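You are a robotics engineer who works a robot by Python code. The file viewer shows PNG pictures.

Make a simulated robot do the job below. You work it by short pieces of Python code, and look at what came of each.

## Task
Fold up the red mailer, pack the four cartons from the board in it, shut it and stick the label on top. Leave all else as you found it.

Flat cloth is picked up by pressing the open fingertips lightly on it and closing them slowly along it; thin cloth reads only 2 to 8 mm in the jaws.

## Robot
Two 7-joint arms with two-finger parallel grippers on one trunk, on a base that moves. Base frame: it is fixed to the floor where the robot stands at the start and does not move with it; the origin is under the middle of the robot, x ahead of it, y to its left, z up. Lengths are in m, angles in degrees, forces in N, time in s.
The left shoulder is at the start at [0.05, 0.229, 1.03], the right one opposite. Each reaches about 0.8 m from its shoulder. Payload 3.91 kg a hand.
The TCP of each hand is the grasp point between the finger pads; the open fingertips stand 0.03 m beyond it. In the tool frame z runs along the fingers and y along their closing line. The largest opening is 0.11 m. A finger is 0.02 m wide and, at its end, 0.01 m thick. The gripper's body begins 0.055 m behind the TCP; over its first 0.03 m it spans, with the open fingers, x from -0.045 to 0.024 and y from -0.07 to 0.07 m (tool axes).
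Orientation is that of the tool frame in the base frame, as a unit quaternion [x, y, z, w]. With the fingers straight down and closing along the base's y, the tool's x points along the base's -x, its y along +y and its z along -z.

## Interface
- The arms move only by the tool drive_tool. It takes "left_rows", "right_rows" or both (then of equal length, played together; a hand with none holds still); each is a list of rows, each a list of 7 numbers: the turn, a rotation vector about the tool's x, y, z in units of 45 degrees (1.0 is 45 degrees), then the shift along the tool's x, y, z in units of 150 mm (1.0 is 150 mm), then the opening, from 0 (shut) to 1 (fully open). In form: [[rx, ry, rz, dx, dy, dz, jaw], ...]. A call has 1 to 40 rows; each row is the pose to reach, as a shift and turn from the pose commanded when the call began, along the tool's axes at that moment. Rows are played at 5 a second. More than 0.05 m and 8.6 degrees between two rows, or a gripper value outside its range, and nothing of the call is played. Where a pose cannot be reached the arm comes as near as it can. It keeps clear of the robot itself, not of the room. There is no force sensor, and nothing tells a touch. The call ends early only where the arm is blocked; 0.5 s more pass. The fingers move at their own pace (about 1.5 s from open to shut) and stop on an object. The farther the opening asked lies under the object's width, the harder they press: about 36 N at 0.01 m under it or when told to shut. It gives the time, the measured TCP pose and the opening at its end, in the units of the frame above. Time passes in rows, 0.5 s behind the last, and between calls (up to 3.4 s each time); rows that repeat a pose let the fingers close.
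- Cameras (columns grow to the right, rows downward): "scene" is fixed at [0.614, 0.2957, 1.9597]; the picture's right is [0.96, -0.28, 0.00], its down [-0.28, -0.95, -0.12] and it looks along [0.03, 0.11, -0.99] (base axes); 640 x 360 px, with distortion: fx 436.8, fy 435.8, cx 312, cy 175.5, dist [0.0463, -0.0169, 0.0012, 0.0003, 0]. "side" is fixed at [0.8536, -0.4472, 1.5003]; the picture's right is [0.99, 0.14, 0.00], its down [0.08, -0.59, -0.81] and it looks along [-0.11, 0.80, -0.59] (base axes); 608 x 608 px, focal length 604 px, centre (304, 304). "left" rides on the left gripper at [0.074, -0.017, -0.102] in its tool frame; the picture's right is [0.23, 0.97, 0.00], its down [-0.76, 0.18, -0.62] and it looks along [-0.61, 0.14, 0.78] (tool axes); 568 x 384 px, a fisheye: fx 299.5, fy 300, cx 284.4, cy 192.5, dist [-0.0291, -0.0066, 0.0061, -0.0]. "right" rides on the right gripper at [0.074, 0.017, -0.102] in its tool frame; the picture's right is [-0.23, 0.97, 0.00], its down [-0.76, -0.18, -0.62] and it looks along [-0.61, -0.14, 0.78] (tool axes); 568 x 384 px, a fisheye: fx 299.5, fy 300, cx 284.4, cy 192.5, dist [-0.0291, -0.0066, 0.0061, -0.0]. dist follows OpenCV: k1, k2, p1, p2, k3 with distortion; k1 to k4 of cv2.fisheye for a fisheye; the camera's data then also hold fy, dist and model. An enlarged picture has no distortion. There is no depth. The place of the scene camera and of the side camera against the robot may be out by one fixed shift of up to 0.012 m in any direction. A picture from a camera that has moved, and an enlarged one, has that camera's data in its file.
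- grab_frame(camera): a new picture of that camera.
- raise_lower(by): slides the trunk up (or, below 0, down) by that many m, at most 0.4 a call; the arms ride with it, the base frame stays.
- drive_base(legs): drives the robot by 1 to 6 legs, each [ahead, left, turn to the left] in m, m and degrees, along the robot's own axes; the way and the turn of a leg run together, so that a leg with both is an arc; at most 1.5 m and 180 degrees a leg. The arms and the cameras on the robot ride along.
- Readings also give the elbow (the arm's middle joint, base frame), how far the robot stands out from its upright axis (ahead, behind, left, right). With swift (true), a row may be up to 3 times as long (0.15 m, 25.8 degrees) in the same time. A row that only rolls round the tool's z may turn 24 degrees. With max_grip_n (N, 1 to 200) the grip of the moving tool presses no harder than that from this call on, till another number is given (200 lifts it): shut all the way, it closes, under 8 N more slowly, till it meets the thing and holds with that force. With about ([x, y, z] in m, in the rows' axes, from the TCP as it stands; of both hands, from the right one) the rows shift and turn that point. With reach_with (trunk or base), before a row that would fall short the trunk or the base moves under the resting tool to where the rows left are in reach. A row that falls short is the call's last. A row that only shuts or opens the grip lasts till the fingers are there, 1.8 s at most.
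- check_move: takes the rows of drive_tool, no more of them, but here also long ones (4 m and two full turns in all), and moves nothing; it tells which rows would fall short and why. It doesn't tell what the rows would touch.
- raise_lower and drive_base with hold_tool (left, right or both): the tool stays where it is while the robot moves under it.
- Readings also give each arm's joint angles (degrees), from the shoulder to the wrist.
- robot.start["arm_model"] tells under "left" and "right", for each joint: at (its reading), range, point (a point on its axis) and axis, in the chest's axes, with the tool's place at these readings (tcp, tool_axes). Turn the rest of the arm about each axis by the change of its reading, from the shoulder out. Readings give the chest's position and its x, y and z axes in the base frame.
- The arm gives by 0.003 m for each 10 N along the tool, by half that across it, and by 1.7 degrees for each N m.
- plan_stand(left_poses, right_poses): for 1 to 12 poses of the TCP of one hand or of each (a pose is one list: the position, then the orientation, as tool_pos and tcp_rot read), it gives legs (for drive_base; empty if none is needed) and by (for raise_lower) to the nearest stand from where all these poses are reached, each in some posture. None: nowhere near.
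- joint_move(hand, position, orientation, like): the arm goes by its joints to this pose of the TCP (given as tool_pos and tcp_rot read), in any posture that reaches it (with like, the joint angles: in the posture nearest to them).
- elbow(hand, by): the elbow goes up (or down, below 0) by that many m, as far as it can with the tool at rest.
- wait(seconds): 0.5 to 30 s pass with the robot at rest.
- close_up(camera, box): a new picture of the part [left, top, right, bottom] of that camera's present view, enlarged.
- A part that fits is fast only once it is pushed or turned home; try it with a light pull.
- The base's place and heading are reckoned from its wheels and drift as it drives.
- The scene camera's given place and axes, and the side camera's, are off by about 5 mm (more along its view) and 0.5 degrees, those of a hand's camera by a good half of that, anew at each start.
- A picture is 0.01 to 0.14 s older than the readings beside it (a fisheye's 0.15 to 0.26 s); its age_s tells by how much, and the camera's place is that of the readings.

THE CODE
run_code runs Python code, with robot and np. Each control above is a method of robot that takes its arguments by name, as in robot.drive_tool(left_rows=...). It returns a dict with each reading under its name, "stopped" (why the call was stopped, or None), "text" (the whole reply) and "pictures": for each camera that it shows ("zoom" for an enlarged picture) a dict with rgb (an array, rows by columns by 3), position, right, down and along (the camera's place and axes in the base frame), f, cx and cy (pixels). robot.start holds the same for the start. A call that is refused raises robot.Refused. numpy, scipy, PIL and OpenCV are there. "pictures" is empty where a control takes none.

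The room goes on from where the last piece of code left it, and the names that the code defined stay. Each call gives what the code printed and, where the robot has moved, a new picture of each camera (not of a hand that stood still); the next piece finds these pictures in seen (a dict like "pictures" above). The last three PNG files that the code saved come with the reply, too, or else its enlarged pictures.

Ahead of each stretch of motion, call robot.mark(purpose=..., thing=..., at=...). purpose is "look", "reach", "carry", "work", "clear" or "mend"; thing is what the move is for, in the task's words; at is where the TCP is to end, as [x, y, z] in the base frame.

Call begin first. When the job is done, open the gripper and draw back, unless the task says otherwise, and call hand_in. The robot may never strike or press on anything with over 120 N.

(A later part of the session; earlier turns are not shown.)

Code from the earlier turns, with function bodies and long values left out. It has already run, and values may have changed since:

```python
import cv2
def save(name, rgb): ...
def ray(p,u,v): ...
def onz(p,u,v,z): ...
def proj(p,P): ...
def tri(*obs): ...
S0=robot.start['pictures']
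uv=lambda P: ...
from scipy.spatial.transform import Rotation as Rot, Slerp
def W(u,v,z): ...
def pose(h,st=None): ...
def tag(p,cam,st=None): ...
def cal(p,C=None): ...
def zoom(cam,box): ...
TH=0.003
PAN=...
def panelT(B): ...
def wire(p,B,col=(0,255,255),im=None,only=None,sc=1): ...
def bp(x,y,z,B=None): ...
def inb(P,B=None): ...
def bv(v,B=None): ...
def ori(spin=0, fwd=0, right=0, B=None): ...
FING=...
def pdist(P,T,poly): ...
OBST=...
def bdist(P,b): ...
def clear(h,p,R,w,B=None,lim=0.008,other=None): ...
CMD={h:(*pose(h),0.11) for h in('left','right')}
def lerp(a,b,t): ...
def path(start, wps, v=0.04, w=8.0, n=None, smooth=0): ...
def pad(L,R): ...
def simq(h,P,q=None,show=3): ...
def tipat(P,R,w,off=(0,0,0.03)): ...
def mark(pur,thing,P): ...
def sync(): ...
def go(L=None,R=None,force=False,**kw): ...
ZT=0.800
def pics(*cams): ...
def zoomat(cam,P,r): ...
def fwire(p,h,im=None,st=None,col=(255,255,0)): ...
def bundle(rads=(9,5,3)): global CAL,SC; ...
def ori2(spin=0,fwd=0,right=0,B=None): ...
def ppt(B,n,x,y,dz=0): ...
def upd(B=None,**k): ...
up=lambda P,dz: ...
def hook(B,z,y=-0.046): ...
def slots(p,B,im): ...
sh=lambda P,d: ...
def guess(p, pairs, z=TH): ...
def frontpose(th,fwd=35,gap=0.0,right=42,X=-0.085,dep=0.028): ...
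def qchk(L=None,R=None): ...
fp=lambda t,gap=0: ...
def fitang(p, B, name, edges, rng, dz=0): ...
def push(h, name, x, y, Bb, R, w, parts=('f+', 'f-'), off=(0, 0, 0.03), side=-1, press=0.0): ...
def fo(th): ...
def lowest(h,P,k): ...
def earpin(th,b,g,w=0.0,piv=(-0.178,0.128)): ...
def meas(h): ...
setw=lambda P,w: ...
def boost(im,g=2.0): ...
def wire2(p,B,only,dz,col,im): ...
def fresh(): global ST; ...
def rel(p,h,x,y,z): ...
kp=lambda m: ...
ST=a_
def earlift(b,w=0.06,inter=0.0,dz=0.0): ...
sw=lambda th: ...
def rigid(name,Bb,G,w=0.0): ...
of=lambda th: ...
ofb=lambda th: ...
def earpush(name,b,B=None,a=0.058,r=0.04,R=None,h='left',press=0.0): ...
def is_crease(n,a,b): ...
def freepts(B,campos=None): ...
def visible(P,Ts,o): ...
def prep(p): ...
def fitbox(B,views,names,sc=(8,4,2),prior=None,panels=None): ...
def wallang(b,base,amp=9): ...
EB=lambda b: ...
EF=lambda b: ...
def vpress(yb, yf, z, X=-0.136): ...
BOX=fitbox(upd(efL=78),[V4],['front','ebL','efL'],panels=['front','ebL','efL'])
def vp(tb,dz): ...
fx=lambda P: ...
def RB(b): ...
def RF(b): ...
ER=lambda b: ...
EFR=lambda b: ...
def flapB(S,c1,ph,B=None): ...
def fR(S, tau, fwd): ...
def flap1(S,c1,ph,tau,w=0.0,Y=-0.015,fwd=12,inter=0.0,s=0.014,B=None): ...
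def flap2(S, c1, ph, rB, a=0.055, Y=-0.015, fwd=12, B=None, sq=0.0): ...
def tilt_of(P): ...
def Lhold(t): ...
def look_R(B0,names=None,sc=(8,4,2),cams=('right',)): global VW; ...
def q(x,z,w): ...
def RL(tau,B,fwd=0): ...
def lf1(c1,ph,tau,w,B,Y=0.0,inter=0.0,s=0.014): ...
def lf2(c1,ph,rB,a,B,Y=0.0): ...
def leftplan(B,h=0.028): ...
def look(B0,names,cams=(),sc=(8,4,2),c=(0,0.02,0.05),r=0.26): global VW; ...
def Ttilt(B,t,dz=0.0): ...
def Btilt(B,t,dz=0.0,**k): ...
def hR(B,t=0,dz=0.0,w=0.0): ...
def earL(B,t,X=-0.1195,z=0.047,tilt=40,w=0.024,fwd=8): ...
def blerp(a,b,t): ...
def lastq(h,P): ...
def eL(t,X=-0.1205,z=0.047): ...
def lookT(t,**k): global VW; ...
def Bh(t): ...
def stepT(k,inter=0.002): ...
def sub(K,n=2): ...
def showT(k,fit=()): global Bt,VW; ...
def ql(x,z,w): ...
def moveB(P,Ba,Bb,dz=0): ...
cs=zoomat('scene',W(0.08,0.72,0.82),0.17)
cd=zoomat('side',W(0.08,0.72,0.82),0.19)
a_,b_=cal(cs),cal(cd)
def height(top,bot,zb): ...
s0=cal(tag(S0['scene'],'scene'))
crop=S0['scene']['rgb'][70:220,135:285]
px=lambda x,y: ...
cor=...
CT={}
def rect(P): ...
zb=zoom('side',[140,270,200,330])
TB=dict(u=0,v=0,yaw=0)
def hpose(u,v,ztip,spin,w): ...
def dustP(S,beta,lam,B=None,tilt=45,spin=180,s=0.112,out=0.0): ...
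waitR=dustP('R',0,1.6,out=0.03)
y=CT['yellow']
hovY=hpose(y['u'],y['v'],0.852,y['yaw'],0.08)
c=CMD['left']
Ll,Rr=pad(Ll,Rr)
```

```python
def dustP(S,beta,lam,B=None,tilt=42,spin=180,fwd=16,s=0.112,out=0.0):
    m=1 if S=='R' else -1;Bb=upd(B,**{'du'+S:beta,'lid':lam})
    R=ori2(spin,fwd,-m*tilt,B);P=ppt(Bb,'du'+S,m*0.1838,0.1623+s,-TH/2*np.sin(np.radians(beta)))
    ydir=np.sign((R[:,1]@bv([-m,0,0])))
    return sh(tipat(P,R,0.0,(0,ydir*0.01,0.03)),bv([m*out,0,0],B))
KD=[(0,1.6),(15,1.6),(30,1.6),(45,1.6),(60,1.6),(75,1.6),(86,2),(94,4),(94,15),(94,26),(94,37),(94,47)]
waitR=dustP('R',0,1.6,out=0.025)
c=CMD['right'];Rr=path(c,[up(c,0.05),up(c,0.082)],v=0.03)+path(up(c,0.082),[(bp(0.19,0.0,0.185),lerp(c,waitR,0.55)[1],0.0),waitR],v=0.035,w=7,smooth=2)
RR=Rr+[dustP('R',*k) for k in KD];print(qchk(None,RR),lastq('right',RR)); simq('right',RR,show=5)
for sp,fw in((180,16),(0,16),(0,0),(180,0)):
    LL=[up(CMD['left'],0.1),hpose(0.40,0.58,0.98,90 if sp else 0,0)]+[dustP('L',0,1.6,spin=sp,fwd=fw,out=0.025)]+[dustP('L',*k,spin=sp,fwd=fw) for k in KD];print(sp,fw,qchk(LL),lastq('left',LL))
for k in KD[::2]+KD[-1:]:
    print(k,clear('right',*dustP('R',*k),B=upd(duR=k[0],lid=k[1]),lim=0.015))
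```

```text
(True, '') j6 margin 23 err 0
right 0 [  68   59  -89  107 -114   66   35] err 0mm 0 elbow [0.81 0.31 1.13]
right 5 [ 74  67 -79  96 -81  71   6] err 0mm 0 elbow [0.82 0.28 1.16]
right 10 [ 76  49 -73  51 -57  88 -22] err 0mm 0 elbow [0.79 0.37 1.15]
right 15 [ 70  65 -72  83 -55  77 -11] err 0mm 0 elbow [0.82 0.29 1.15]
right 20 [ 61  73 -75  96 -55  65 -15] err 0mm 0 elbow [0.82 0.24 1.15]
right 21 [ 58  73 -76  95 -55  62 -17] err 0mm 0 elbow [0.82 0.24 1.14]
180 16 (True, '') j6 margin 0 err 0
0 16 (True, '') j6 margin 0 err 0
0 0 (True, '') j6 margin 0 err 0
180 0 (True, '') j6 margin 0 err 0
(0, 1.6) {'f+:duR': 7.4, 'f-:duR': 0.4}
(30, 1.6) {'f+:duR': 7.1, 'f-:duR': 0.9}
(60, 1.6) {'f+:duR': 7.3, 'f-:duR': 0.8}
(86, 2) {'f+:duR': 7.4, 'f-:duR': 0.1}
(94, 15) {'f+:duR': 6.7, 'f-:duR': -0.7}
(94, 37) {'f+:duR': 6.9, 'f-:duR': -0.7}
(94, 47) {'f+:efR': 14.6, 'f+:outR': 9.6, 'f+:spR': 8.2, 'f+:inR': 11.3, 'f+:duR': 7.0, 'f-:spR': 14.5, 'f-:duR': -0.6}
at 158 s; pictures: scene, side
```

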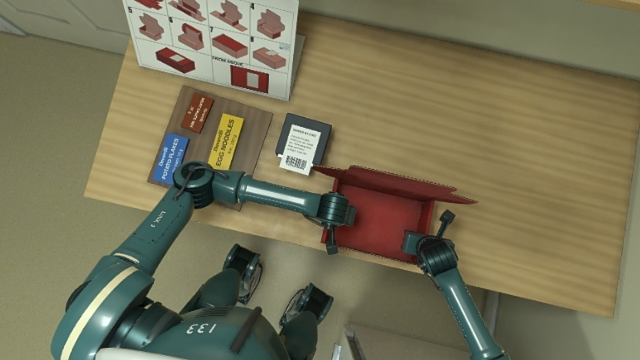

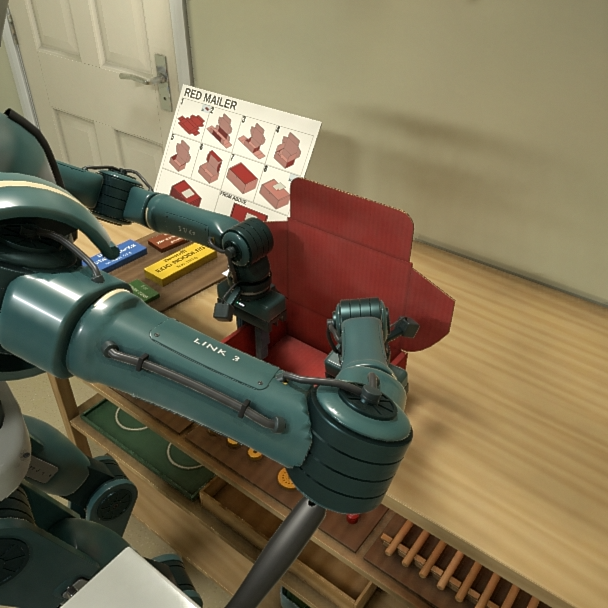

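```python
c=CMD['left'];Ll=path(c,[up(c,0.083)],v=0.03)+path(up(c,0.083),[hpose(0.38,0.615,0.915,0,0.035),hpose(0.20,0.66,0.915,-2,0.07),hovY],v=0.042,w=7,smooth=2)
for r_ in Rr: 
    cc=clear('right',*r_,lim=0.007)
    if cc: print(cc)
mark('reach','yellow carton (egg noodles)',Ll[-1])
go(L=Ll,R=Rr)
def cpoly(c):
    R=Rot.from_euler('z',c['yaw'],degrees=True).as_matrix()[:2,:2];P=np.array([(-1,1),(1,1),(1,-1),(-1,-1)])*[c['a']/2,c['b']/2]@R.T+[c['u'],c['v']]
    return np.array([W(*p,c['top']) for p in P])
def cwire(p,cs,sc=1,im=None,col=(0,255,255)):
    q_=cal(p);im=(p['rgb'] if im is None else im).copy()
    if sc!=1: im=cv2.resize(im,None,fx=sc,fy=sc,interpolation=cv2.INTER_CUBIC)
    for c in cs:
        P=cpoly(c)
        for a,b in zip(P,np.roll(P,-1,0)):
            L=a+(b-a)*np.linspace(0,1,10)[:,None]
            if ((L-q_['position'])@q_['along']).min()<0.005: continue
            u=(proj(q_,L)+0.5)*sc-0.5
            if np.abs(u).max()<5000: cv2.polylines(im,[np.round(u*16).astype(np.int32)],False,col,1,cv2.LINE_AA,4)
    return im
lp,=pics('left'); save('c.png',cwire(lp,CT.values(),sc=2))
cd=zoomat('side',W(0.08,0.72,0.82),0.17); save('b.png',fwire(cd,'left',cwire(cd,CT.values())))
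```

```text
left joints allow a turn about the tool's z of: [50.0, -300.0]
right joints allow a turn about the tool's z of: [200.0, -140.0]
left box [-431.   117.3   80.2] off [-2.3 -1.9 -1.8] 0.4deg w 0.0795 elbow [-0.129  0.569  1.111] [57.9, 59.7, -72.8, 103.6, -107.5, 83.3, -124.8]
right box [235.8  78.2 210.3] off [-0.5  0.7  1. ] 0.2deg w 0.0 elbow [0.779 0.385 1.154] [76.8, 45.8, -70.6, 41.8, -59.3, 92.8, -26.4]
t 160.7 chest [0.3625, 0.0808, 1.1995] stopped None
at 161 s; pictures: scene, right, left, side, c.png, b.png
```

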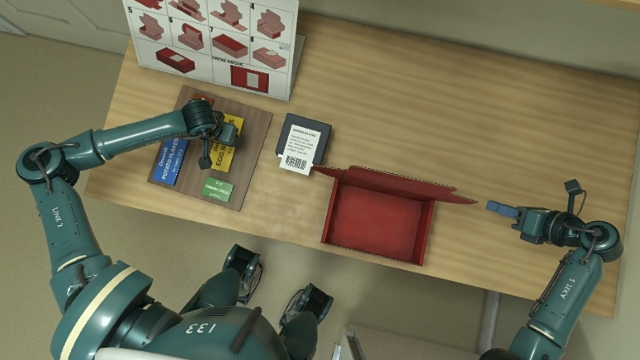

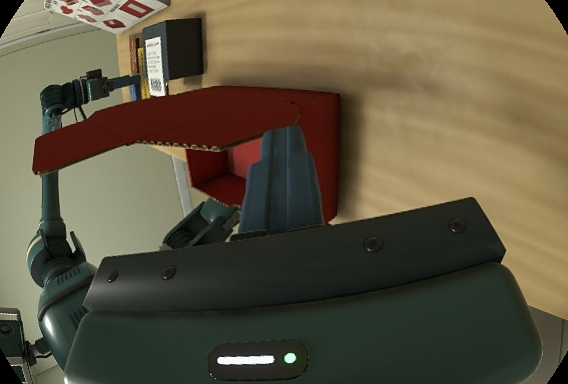

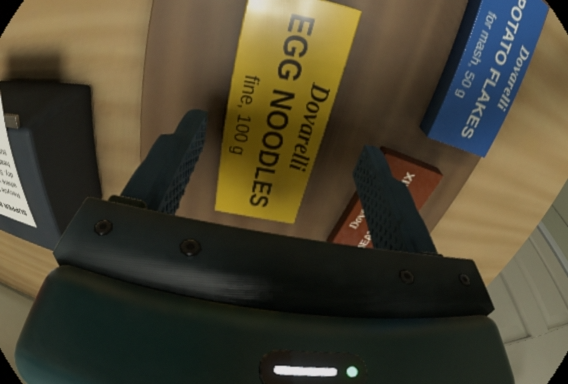

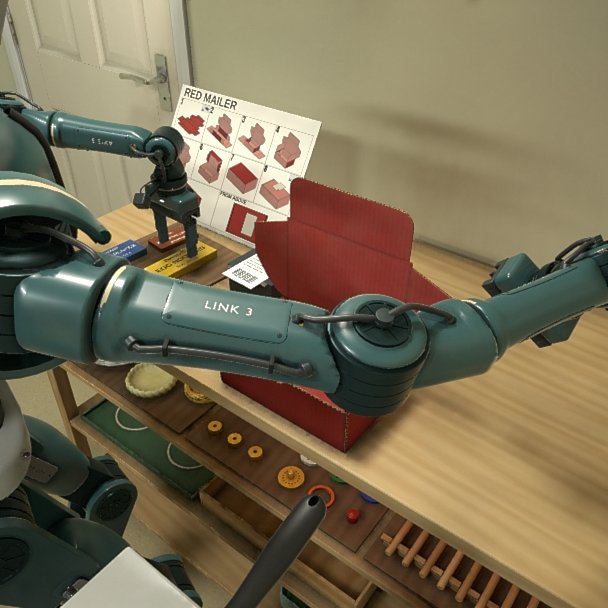

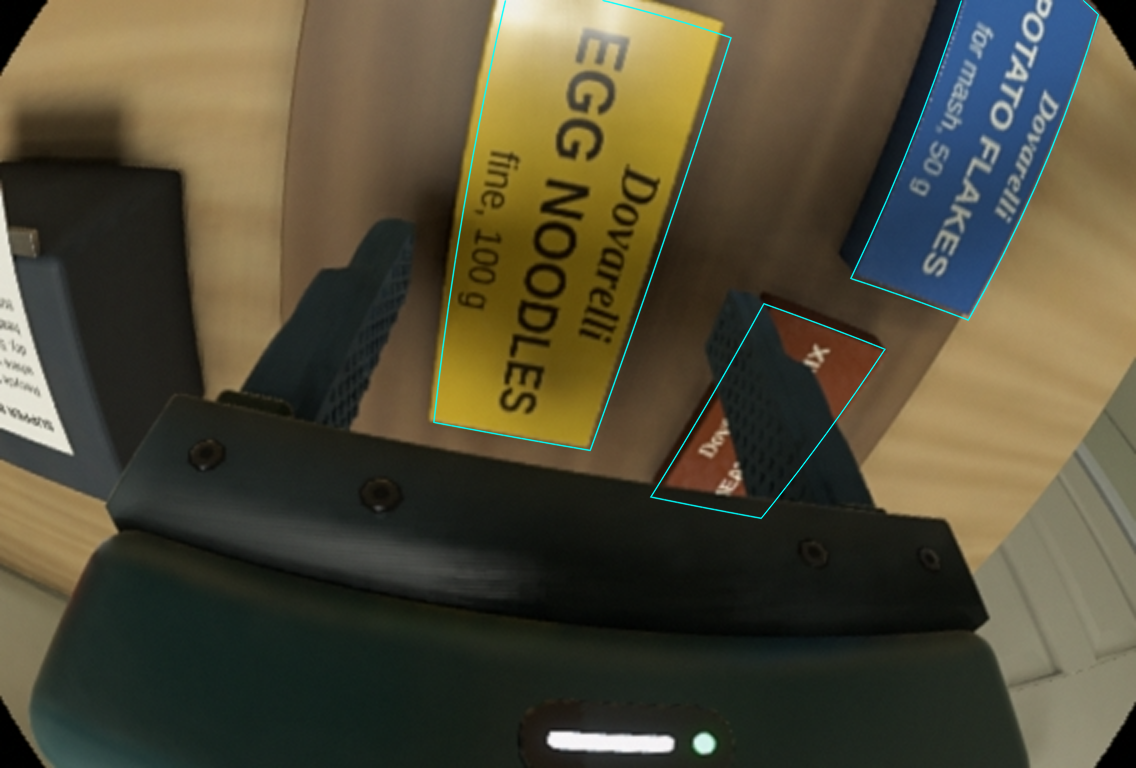

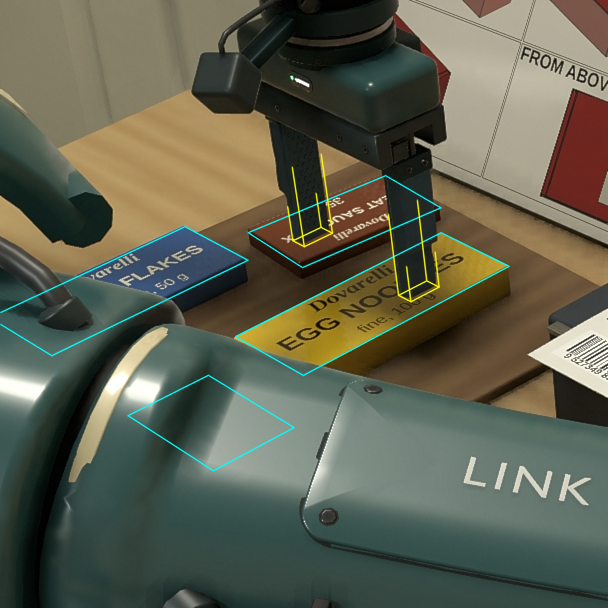

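```python
ZB=0.8065
def offL(): return pose('left')[0]-CMD['left'][0]
def pick(name,zt,spin,du=0,dv=0):
    c=CT[name];o=offL();g=hpose(c['u']+du,c['v']+dv,zt,spin,CMD['left'][2]);g=sh(g,-0.7*o)
    rows=path(CMD['left'],[up(g,0.012)],v=0.02)+[up(g,0.003),g]
    mark('reach',name+' carton',g); go(L=rows,quiet=True,max_grip_n=200)
    wd=c['a'] if abs(spin)<45 else c['b']
    go(L=[setw(g,wd-0.012)],max_grip_n=20)
    return ST['left_gripper_width'],pose('left')[0][2]-0.03-ZB
def carry(name,zs,grip,X=0.0,Y=-0.008,via=(0.30,0.60)):
    c=CMD['left'];w=c[2];tgt=(bp(X,Y,zs-ZT+grip+0.03),ori(90,0,0),w)
    top=(bp(X-0.01,Y,0.148),tgt[1],w);s0=up(c,0.05)
    mid=(W(*via,0.95),lerp(c,tgt,0.75)[1],w)
    rows=[up(c,0.006)]+path(up(c,0.006),[s0,mid,top,(bp(X,Y,max(0.10,zs-ZT+grip+0.055)),tgt[1],w)],v=0.04,w=7.5,smooth=2)
    rows+=path(rows[-1],[up(tgt,0.010)],v=0.025)+[up(tgt,0.003),tgt]
    return rows
def carton_pts(name,P,grip,along='b'):
    c=CT[name];L,Wd=(c['b'],c['a']) if along=='b' else (c['a'],c['b']);h=c['top']-ZB
    g=np.array([[x,y,z] for x in np.linspace(-L/2,L/2,13) for y in np.linspace(-Wd/2,Wd/2,5) for z in(0.03+grip,0.03+grip-h)])
    return g@P[1].T+P[0]
def cclear(name,rows,grip,along='b'):
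    Ts=panelT(BOX);out=[]
    for P in rows:
        Q=carton_pts(name,P,grip,along);d={n:pdist(Q,Ts[n],PAN[n][3]).min() for n in PAN if n!='base'};d.update({n:bdist(Q,OBST[n]).min() for n in('disp','label','sheet')})
        k=min(d,key=d.get);h=clear('left',*P,lim=0.012);h={a:b for a,b in h.items() if a.split(':')[1] not in('base','board','table')}
        out.append('%s%.0f%s'%(k,d[k]*1e3,h or ''))
    print(' '.join(out));return min(1,1)
wd,grip=pick('yellow',0.811,-3.5,du=0.0012,dv=-0.001); print(wd,grip)
assert 0.05<wd<0.064
rows=carry('yellow',0.803,grip); cclear('yellow',rows,grip); print(len(rows),qchk(rows))
```

```text
left joints allow a turn about the tool's z of: [50.0, -330.0]
left joints allow a turn about the tool's z of: [50.0, -330.0]
left box [-428.8  118.8   40.9] off [-2.9 -0.8 -1.4] 0.4deg w 0.0576 elbow [-0.12   0.568  1.096] [54.8, 57.0, -74.6, 99.7, -110.7, 79.0, -125.1]
right box [235.9  78.1 210.3] off [-0.4  0.6  1. ] 0.3deg w 0.0 elbow [0.778 0.387 1.151] [76.8, 45.8, -70.6, 41.8, -59.3, 92.8, -26.3]
t 163.4 chest [0.3624, 0.0809, 1.1995] stopped None
0.0576 0.0043999999999999595
sheet74 sheet78 disp88 disp71 disp57 disp48 label40 label36 label33 label36 outL38 spL28 spL30 spL30 spL29 spL25 inL32 inL41 inL41 inR41 inR41 inR41 inR41
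23 (True, '')
at 163 s; pictures: scene, left, side
```

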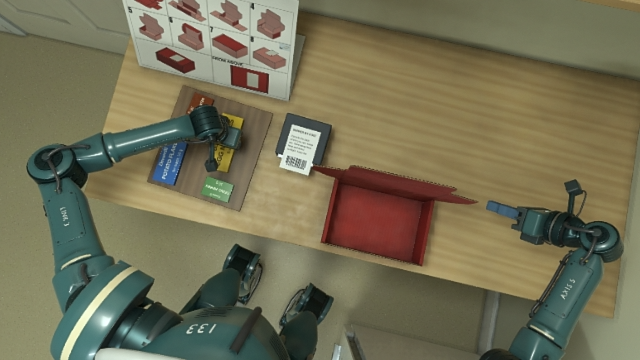

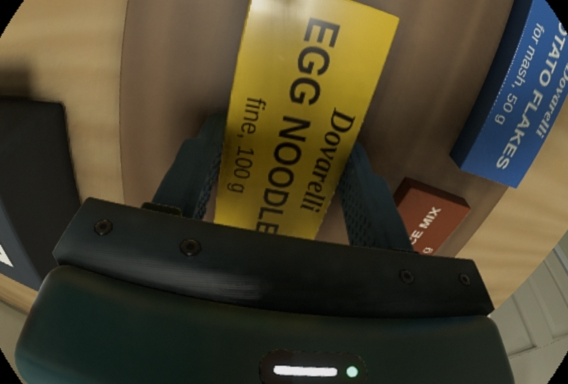

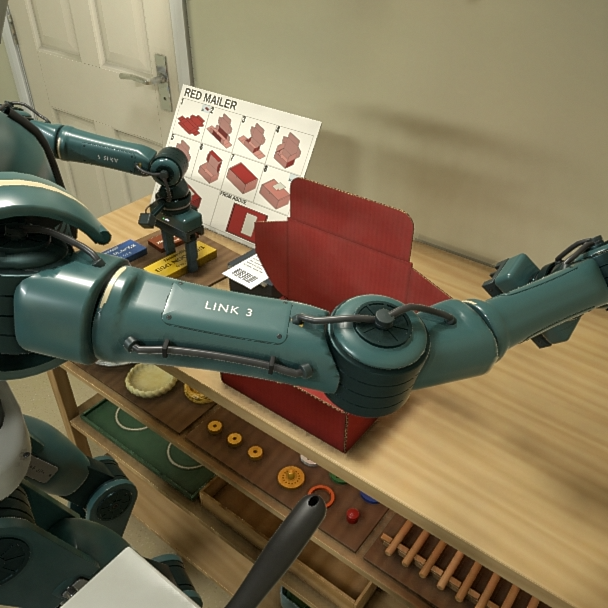

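```python
mark('carry','yellow carton (egg noodles)',rows[-1]); go(L=rows)
lp,=pics('left'); save('c.png',wire(lp,BOX,sc=2,only=['base','front','back','inL','inR']))
```

```text
left joints allow a turn about the tool's z of: [170.0, -180.0]
left box [-1.4 -7.9 36.4] off [-1.4  0.1 -1. ] 0.7deg w 0.0576 elbow [0.248 0.581 1.071] [64.2, -15.7, -88.0, 54.1, -115.1, 82.6, -3.7]
right box [235.9  78.1 210.1] off [-0.4  0.7  0.8] 0.3deg w 0.0 elbow [0.78  0.383 1.154] [76.7, 45.8, -70.6, 41.8, -59.3, 92.7, -26.4]
t 168.4 chest [0.3633, 0.08, 1.1996] stopped None
at 168 s; pictures: scene, left, side, c.png
```

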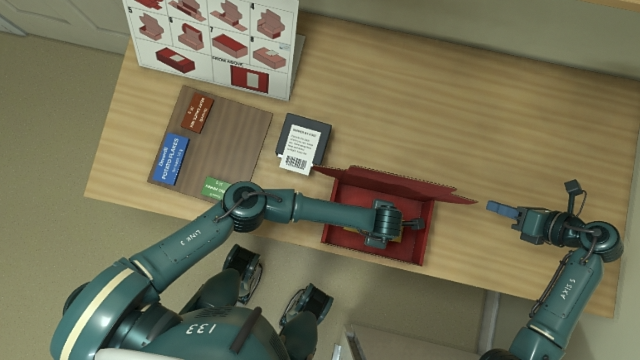

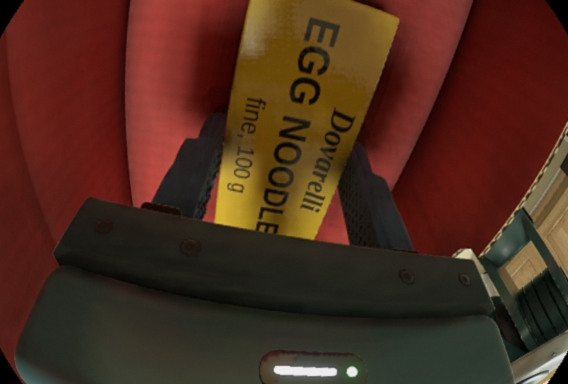

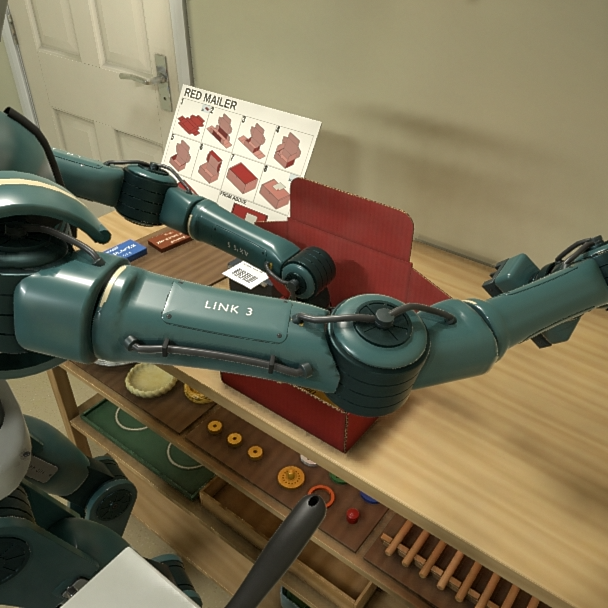

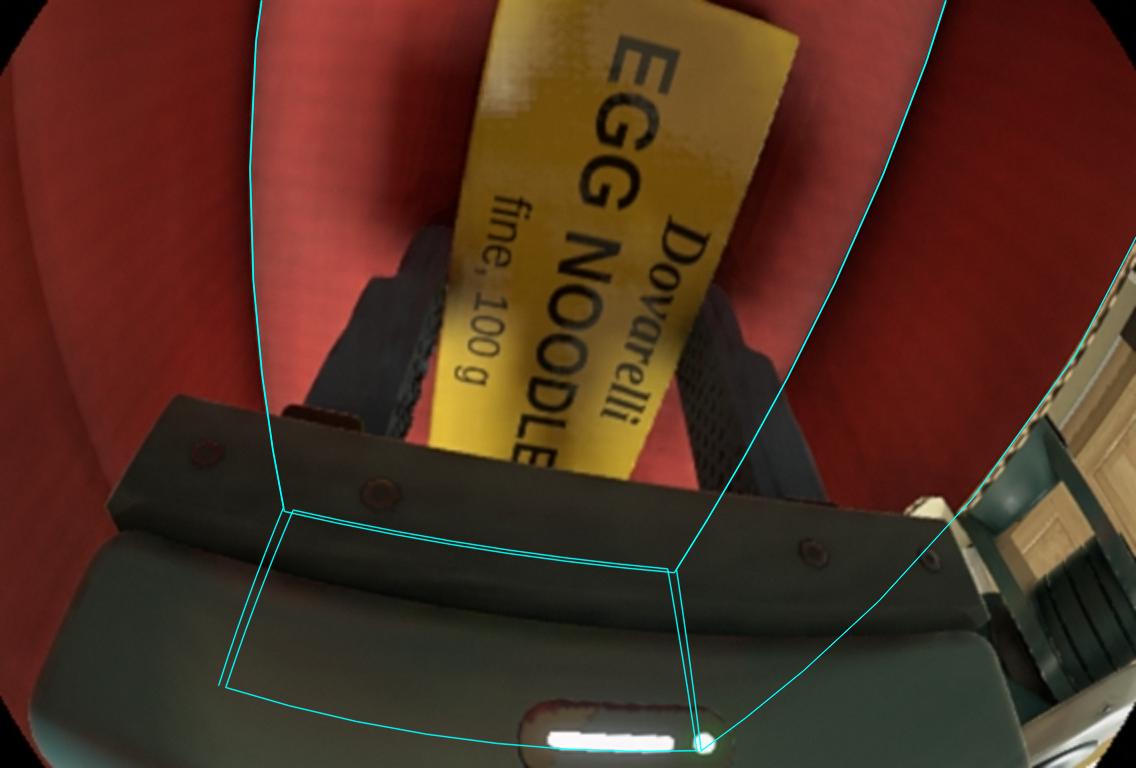

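```python
def leave(next_hov,via=(0.30,0.61),wopen=0.076):
    c=CMD['left'];o=setw(c,wopen)
    mark('clear','carton in the mailer',up(o,0.06)); go(L=[o],quiet=True,max_grip_n=200)
    ztop=0.95-c[0][2]
    wps=[up(o,ztop-0.005),(W(*via,0.955),lerp(o,next_hov,0.45)[1],next_hov[2]),up(next_hov,0.04),next_hov]
    return [up(o,0.012)]+path(up(o,0.012),wps,v=0.042,w=7.8,smooth=2)
def hclear(rows,lim=0.012):
    print([(i,{a:b for a,b in clear('left',*P,lim=lim).items() if a.split(':')[1] not in('base','board','table')}) for i,P in enumerate(rows) if {a for a in clear('left',*P,lim=lim) if a.split(':')[1] not in('base','board','table')}])
cs=zoomat('scene',W(0.02,0.72,0.82),0.13); save('a.png',cwire(cs,[CT[k] for k in('blue','brown','green')],sc=2))
b=CT['blue'];hov=hpose(b['u']+0.002,b['v'],0.848,b['yaw'],0.08)
rows=leave(hov); hclear(rows); print(len(rows))
assert not any(v<8 for P in rows for a,v in clear('left',*P,lim=0.008).items() if a.split(':')[1] not in('base','board','table'))
mark('reach','blue carton (potato flakes)',rows[-1]); go(L=rows)
lp,=pics('left'); save('c.png',cwire(lp,[CT[k] for k in('blue','brown','green')],sc=2))
```

```text
left joints allow a turn about the tool's z of: [170.0, -180.0]
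[]
17
left joints allow a turn about the tool's z of: [30.0, -300.0]
left box [-556.4   46.2   75.6] off [-1.3  1.2 -2.4] 0.6deg w 0.0795 elbow [-0.207  0.473  1.182] [58.4, 85.9, -83.7, 116.7, -103.6, 69.0, -133.9]
right box [235.9  78.  210.3] off [-0.4  0.6  1. ] 0.3deg w 0.0 elbow [0.78  0.383 1.154] [76.6, 45.8, -70.6, 41.8, -59.3, 92.7, -26.5]
t 173.1 chest [0.3626, 0.0787, 1.1998] stopped None
at 173 s; pictures: scene, left, side, a.png, c.png
```

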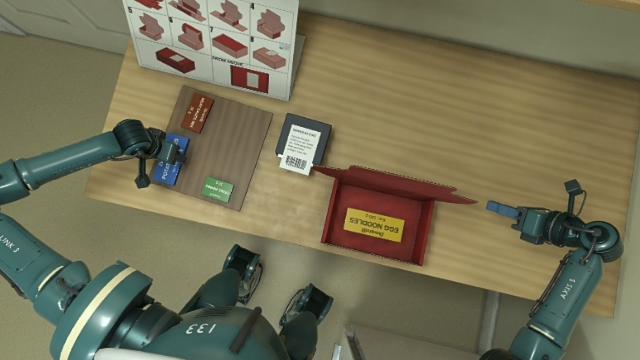

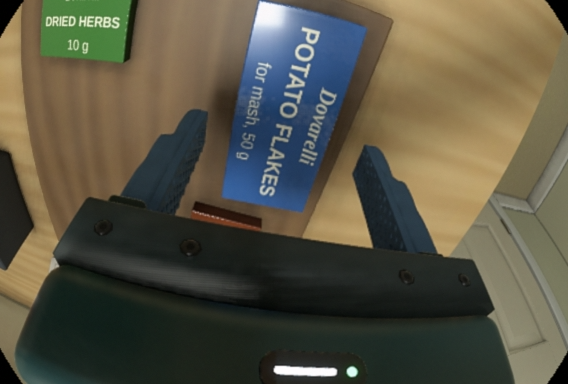

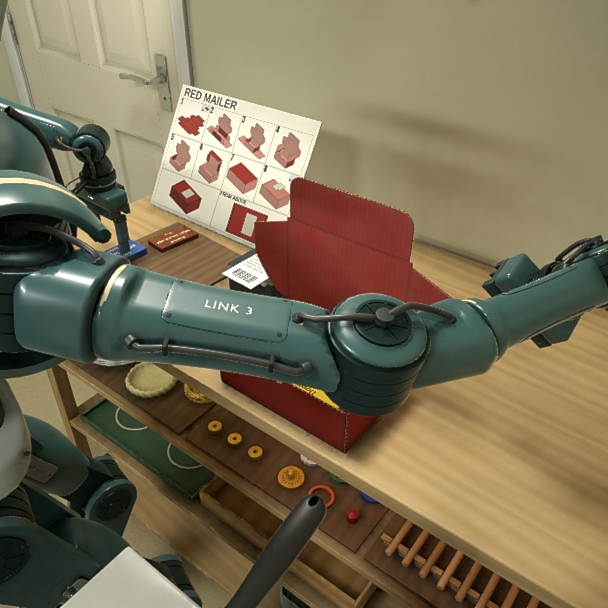

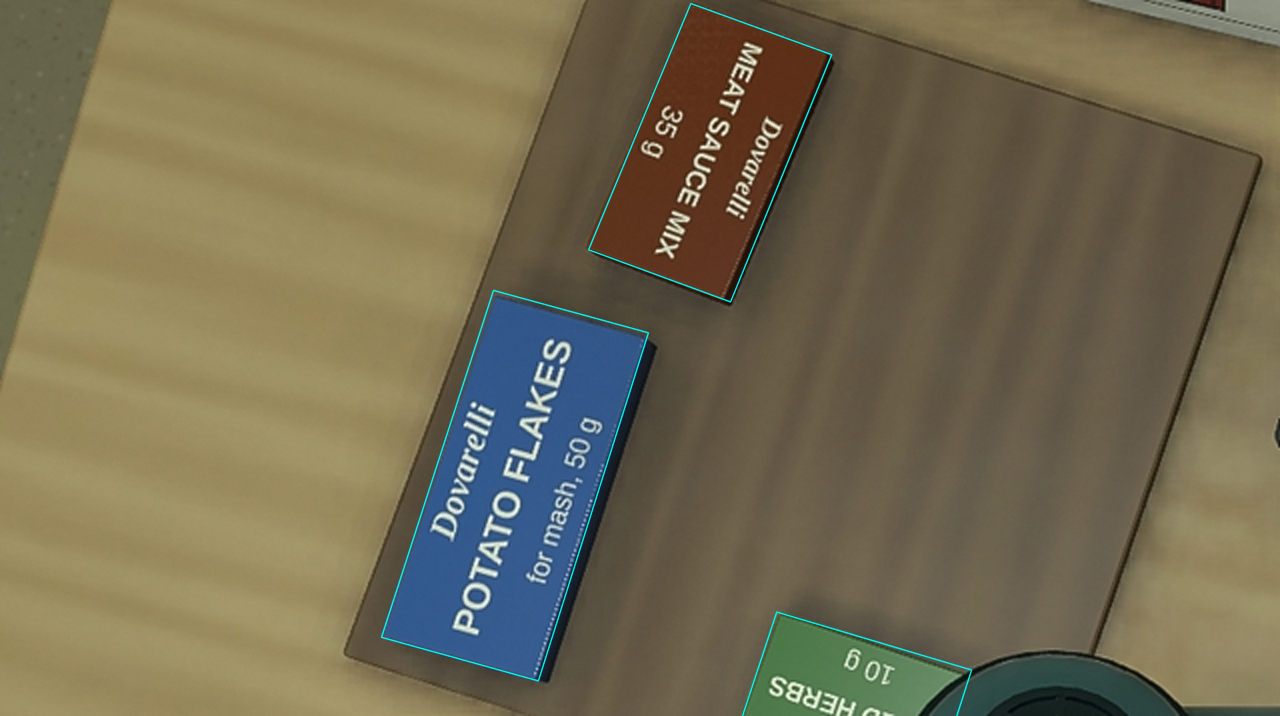

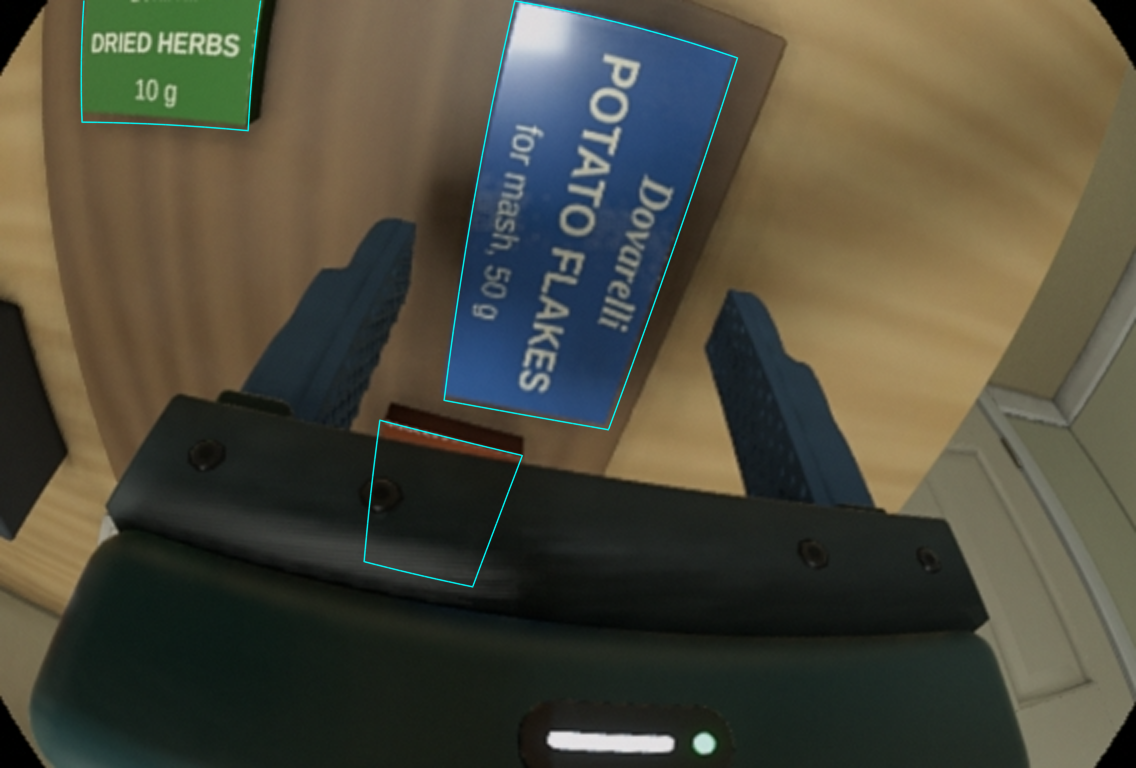

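```python
wd,grip=pick('blue',0.8105,CT['blue']['yaw'],dv=-0.001); print(wd,grip)
assert 0.05<wd<0.064
rows=carry('blue',0.8228,grip); cclear('blue',rows,grip); print(len(rows))
mark('carry','blue carton (potato flakes)',rows[-1]); go(L=rows)
```

```text
left joints allow a turn about the tool's z of: [40.0, -300.0]
left joints allow a turn about the tool's z of: [40.0, -300.0]
left box [-556.2   43.9   41.7] off [-0.   0.8 -0.5] 0.5deg w 0.0563 elbow [-0.208  0.485  1.168] [54.8, 83.2, -85.8, 113.9, -107.2, 64.3, -132.4]
right box [235.9  78.1 210.2] off [-0.4  0.6  0.9] 0.3deg w 0.0 elbow [0.78  0.383 1.154] [76.6, 45.8, -70.6, 41.7, -59.3, 92.7, -26.5]
t 176.0 chest [0.3626, 0.0788, 1.1997] stopped None
0.0563 0.005199999999999982
sheet158 sheet161 sheet165 sheet170 disp154 disp130 label106 label84 label65 label53 label47 spL28 spL29 spL29 spL28 spL25 inL38 front43 front43 front43 front43 front43
22
left joints allow a turn about the tool's z of: [170.0, -180.0]
left box [-0.  -7.  61.3] off [-0.   1.   3.3] 0.1deg w 0.0563 elbow [0.246 0.584 1.083] [67.0, -15.2, -87.1, 56.9, -113.4, 85.3, -1.8]
right box [235.7  77.9 210.4] off [-0.6  0.5  1.1] 0.3deg w 0.0 elbow [0.778 0.385 1.15 ] [77.0, 45.9, -70.6, 42.0, -59.3, 92.9, -26.1]
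t 180.8 chest [0.3623, 0.0795, 1.1958] stopped None
at 181 s; pictures: scene, left, side
```

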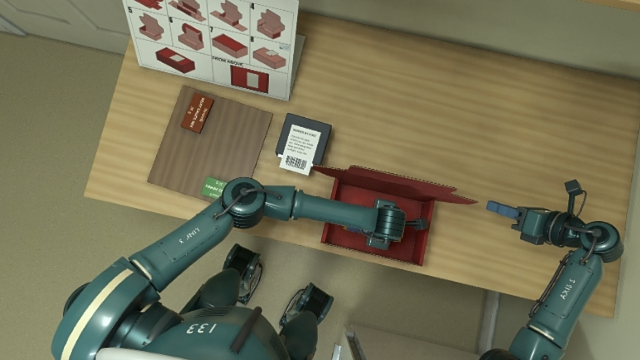

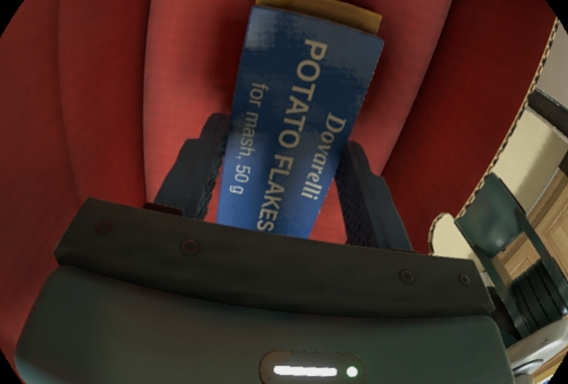

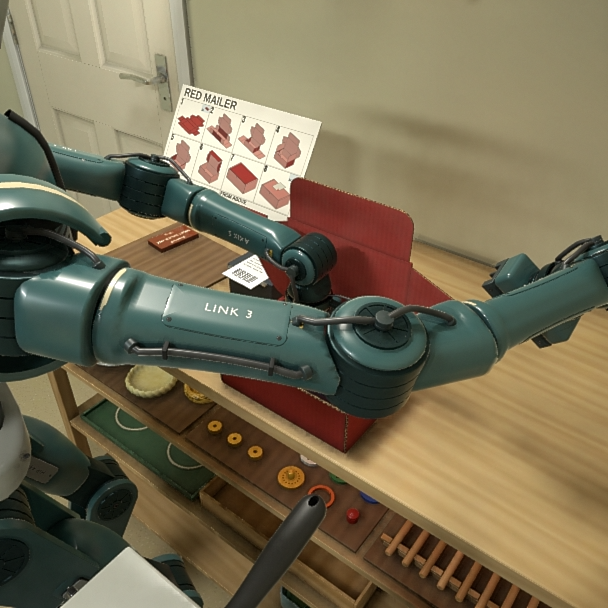

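```python
CMD_l=CMD['left']
b=CT['brown'];hov=hpose(b['u']+0.001,b['v'],0.845,b['yaw'],0.078)
def leave(next_hov,via=(0.30,0.62),wopen=0.074,dz=0.0):
    c=CMD['left'];o=setw(up(c,dz),wopen)
    mark('clear','carton in the mailer',up(o,0.06)); go(L=[o,up(o,0.001)] if dz else [o],quiet=True,max_grip_n=200)
    ztop=0.95-c[0][2]
    wps=[up(o,ztop-0.005),(W(*via,0.955),lerp(o,next_hov,0.45)[1],next_hov[2]),up(next_hov,0.04),next_hov]
    return [up(o,0.012)]+path(up(o,0.012),wps,v=0.042,w=7.8,smooth=2)
rows=leave(hov,via=(0.28,0.635)); hclear(rows); print(len(rows))
assert not any(v<8 for P in rows for a,v in clear('left',*P,lim=0.008).items() if a.split(':')[1] not in('base','board','table'))
mark('reach','brown carton (meat sauce mix)',rows[-1]); go(L=rows)
lp,=pics('left'); save('c.png',cwire(lp,[CT[k] for k in('brown','green')],sc=2))
cs=zoomat('scene',bp(0,0,0.03),0.09); cd=zoomat('side',bp(0,0,0.03),0.12); save('a.png',cs['rgb']); save('b.png',cd['rgb'])
```

```text
left joints allow a turn about the tool's z of: [170.0, -180.0]
[(6, {'body:duL': 7.4})]
17
Traceback (most recent call last):
  File "code130", line 11, in <module>
    assert not any(v<8 for P in rows for a,v in clear('left',*P,lim=0.008).items() if a.split(':')[1] not in('base','board','table'))
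           ^^^^^^^^^^^^^^^^^^^^^^^^^^^^^^^^^^^^^^^^^^^^^^^^^^^^^^^^^^^^^^^^^^^^^^^^^^^^^^^^^^^^^^^^^^^^^^^^^^^^^^^^^^^^^^^^^^^^^^^^^^
AssertionError
at 181 s; pictures: scene, left, side
```

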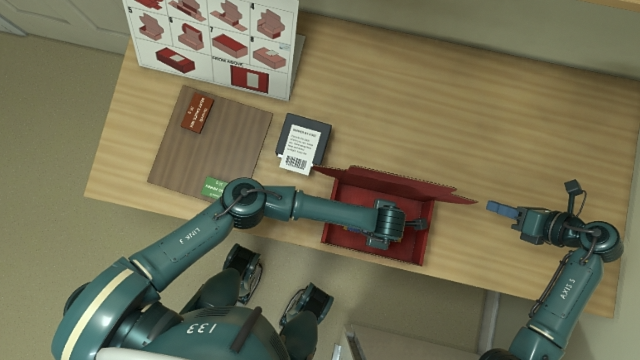

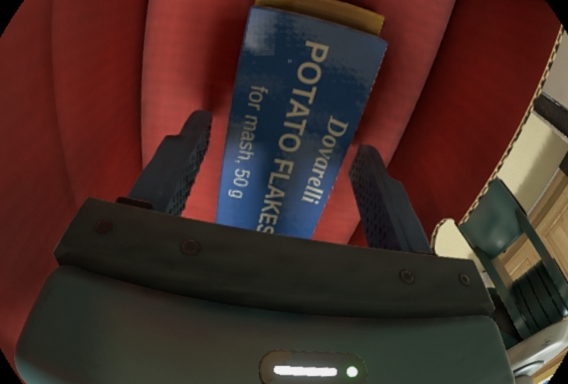

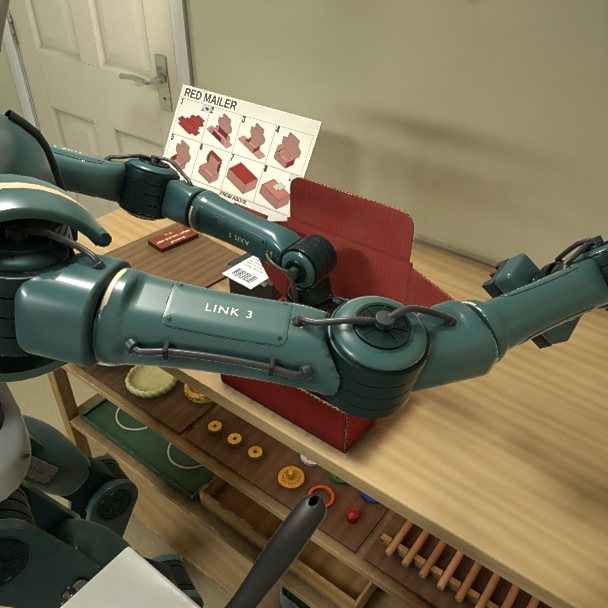

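```python
def leave2(next_hov,via=(0.30,0.605)):
    o=CMD['left'];ztop=0.95-o[0][2]
    wps=[sh(o,bv([0,-0.004,ztop-0.005])),(W(*via,0.955),lerp(o,next_hov,0.45)[1],next_hov[2]),up(next_hov,0.04),next_hov]
    return [up(o,0.012)]+path(up(o,0.012),wps,v=0.042,w=7.8,smooth=2)
rows=leave2(hov); hclear(rows); print(len(rows))
assert not any(v<10 for P in rows for a,v in clear('left',*P,lim=0.01).items() if a.split(':')[1] not in('base','board','table'))
mark('reach','brown carton (meat sauce mix)',rows[-1]); go(L=rows)
lp,=pics('left'); save('c.png',cwire(lp,[CT[k] for k in('brown','green')],sc=2))
cs=zoomat('scene',bp(0,0,0.03),0.09); cd=zoomat('side',bp(0,0,0.03),0.12); save('a.png',cs['rgb']); save('b.png',cd['rgb'])
```

```text
[]
17
left joints allow a turn about the tool's z of: [20.0, -320.0]
left box [-522.8  183.4   75.4] off [-3.3  3.1  0.4] 0.4deg w 0.0776 elbow [-0.14   0.565  1.138] [66.4, 63.5, -81.4, 86.0, -99.5, 76.9, -149.4]
right box [235.9  78.  210.3] off [-0.4  0.6  1. ] 0.3deg w 0.0 elbow [0.776 0.386 1.155] [76.9, 45.8, -70.6, 41.9, -59.3, 92.8, -26.2]
t 185.3 chest [0.363, 0.0793, 1.1966] stopped None
at 185 s; pictures: scene, left, side, c.png, a.png, b.png
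```

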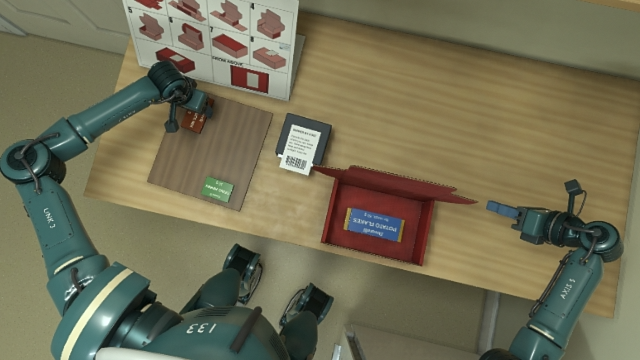

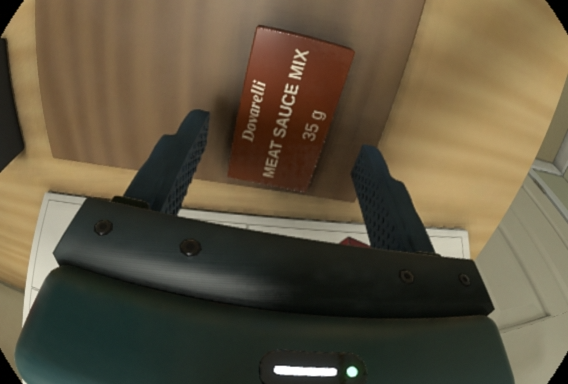

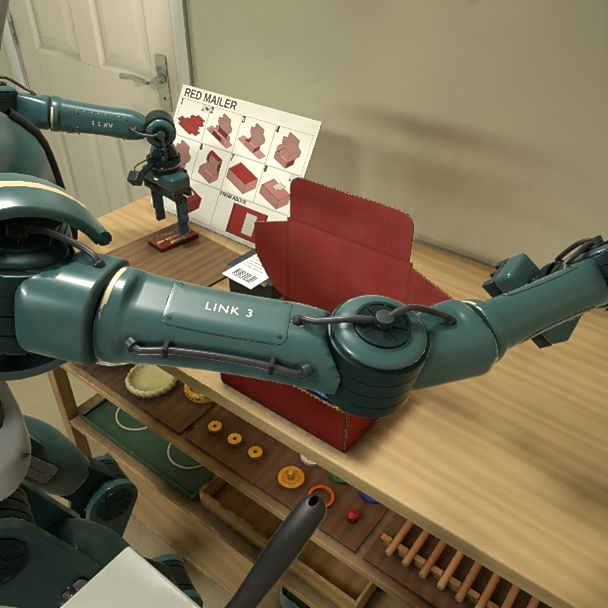

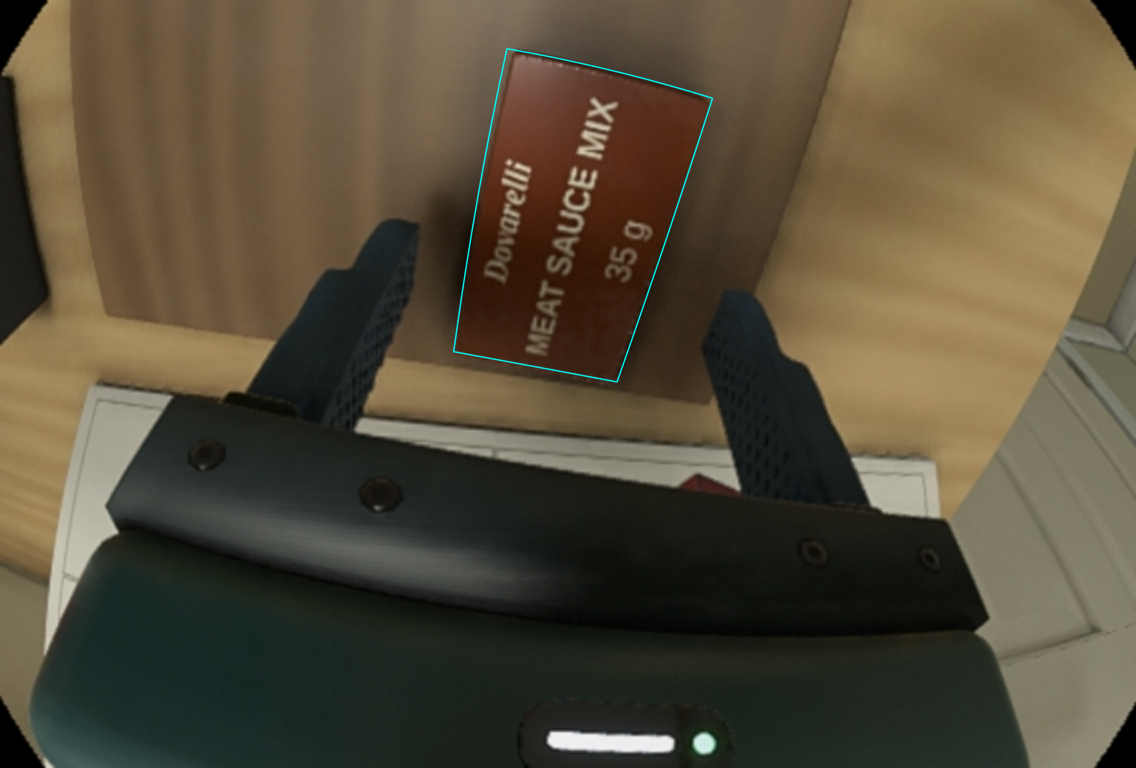

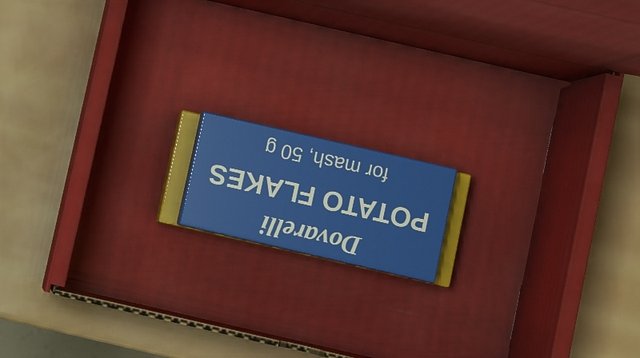

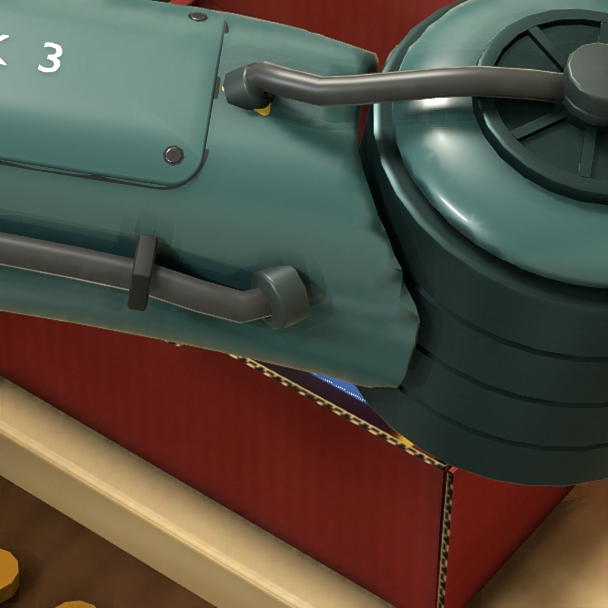

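```python
wd,grip=pick('brown',0.8092,CT['brown']['yaw'],du=-0.0005); print(wd,grip)
assert 0.048<wd<0.062
rows=carry('brown',0.8400,grip,via=(0.30,0.595)); cclear('brown',rows,grip); print(len(rows))
assert not any(v<10 for P in rows for a,v in clear('left',*P,lim=0.01).items() if a.split(':')[1] not in('base','board','table'))
mark('carry','brown carton (meat sauce mix)',rows[-1]); go(L=rows)
```

```text
left joints allow a turn about the tool's z of: [20.0, -320.0]
left joints allow a turn about the tool's z of: [20.0, -320.0]
left box [-517.5  179.3   39.3] off [1.2 1.2 0.4] 0.3deg w 0.0538 elbow [-0.139  0.567  1.122] [62.8, 61.7, -82.6, 83.8, -101.2, 72.4, -149.0]
right box [235.9  78.1 210.2] off [-0.4  0.6  0.9] 0.3deg w 0.0 elbow [0.776 0.386 1.155] [76.9, 45.8, -70.6, 41.9, -59.3, 92.9, -26.2]
t 188.0 chest [0.363, 0.0794, 1.1966] stopped None
0.0538 0.0028000000000000247
sheet37 sheet44 sheet67 sheet84 sheet103 disp83 label65 label51 label41 label40 label41 spL40 spL31 spL31 spL30 spL30 front48 front45 front44 front44 front44
21
left joints allow a turn about the tool's z of: [170.0, -180.0]
left box [ 0.8 -8.5 72.3] off [ 0.8 -0.5 -0.5] 0.3deg w 0.0538 elbow [0.246 0.59  1.088] [67.7, -14.8, -86.2, 58.4, -113.3, 86.6, -1.3]
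right box [235.9  78.1 210.2] off [-0.4  0.6  0.9] 0.3deg w 0.0 elbow [0.776 0.386 1.155] [76.8, 45.8, -70.6, 41.8, -59.3, 92.8, -26.3]
t 192.5 chest [0.3625, 0.0801, 1.1986] stopped None
at 193 s; pictures: scene, left, side
```

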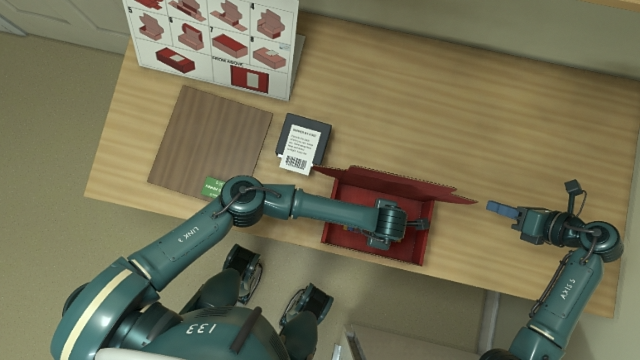

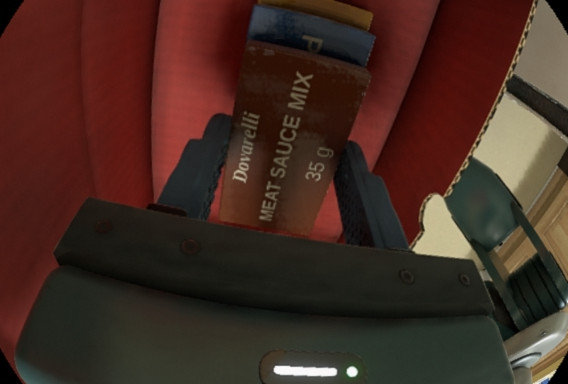

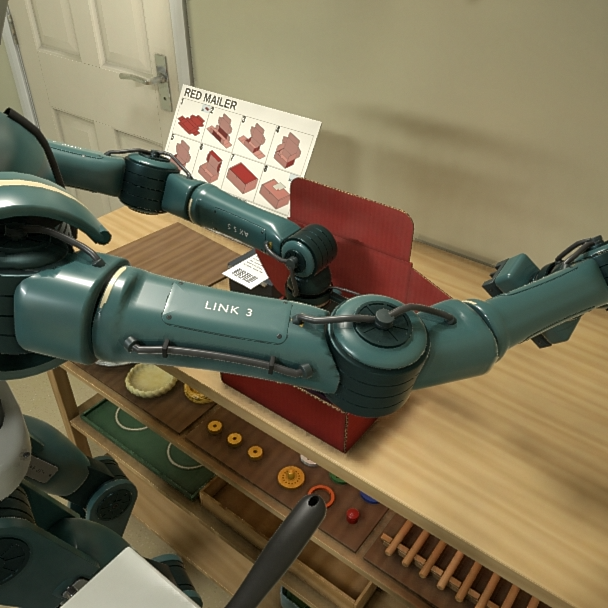

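```python
o=setw(CMD['left'],0.071); mark('clear','brown carton (meat sauce mix)',up(o,0.06)); go(L=[o],quiet=True,max_grip_n=200)
g=CT['green'];g['v']=0.613;hov=hpose(g['u'],g['v'],0.845,90+g['yaw'],0.071)
rows=leave2(hov); hclear(rows); print(len(rows))
assert not any(v<10 for P in rows for a,v in clear('left',*P,lim=0.01).items() if a.split(':')[1] not in('base','board','table'))
mark('reach','green carton (dried herbs)',rows[-1]); go(L=rows)
lp,=pics('left'); save('c.png',cwire(lp,[CT['green']],sc=2))
cs=zoomat('scene',bp(0,0,0.03),0.09); save('a.png',cs['rgb'])
```

```text
left joints allow a turn about the tool's z of: [170.0, -180.0]
[]
13
left joints allow a turn about the tool's z of: [160.0, -190.0]
left box [-421.7   -8.9   73.6] off [-1.8 -0.7 -1.4] 0.3deg w 0.0712 elbow [-0.16   0.538  1.121] [53.2, 67.7, -79.4, 129.5, -115.5, 80.7, -15.7]
right box [235.9  78.1 210.2] off [-0.4  0.6  0.9] 0.3deg w 0.0 elbow [0.778 0.388 1.151] [76.7, 45.8, -70.6, 41.8, -59.3, 92.7, -26.4]
t 196.2 chest [0.3615, 0.0803, 1.1996] stopped None
at 196 s; pictures: scene, left, side, c.png, a.png
```

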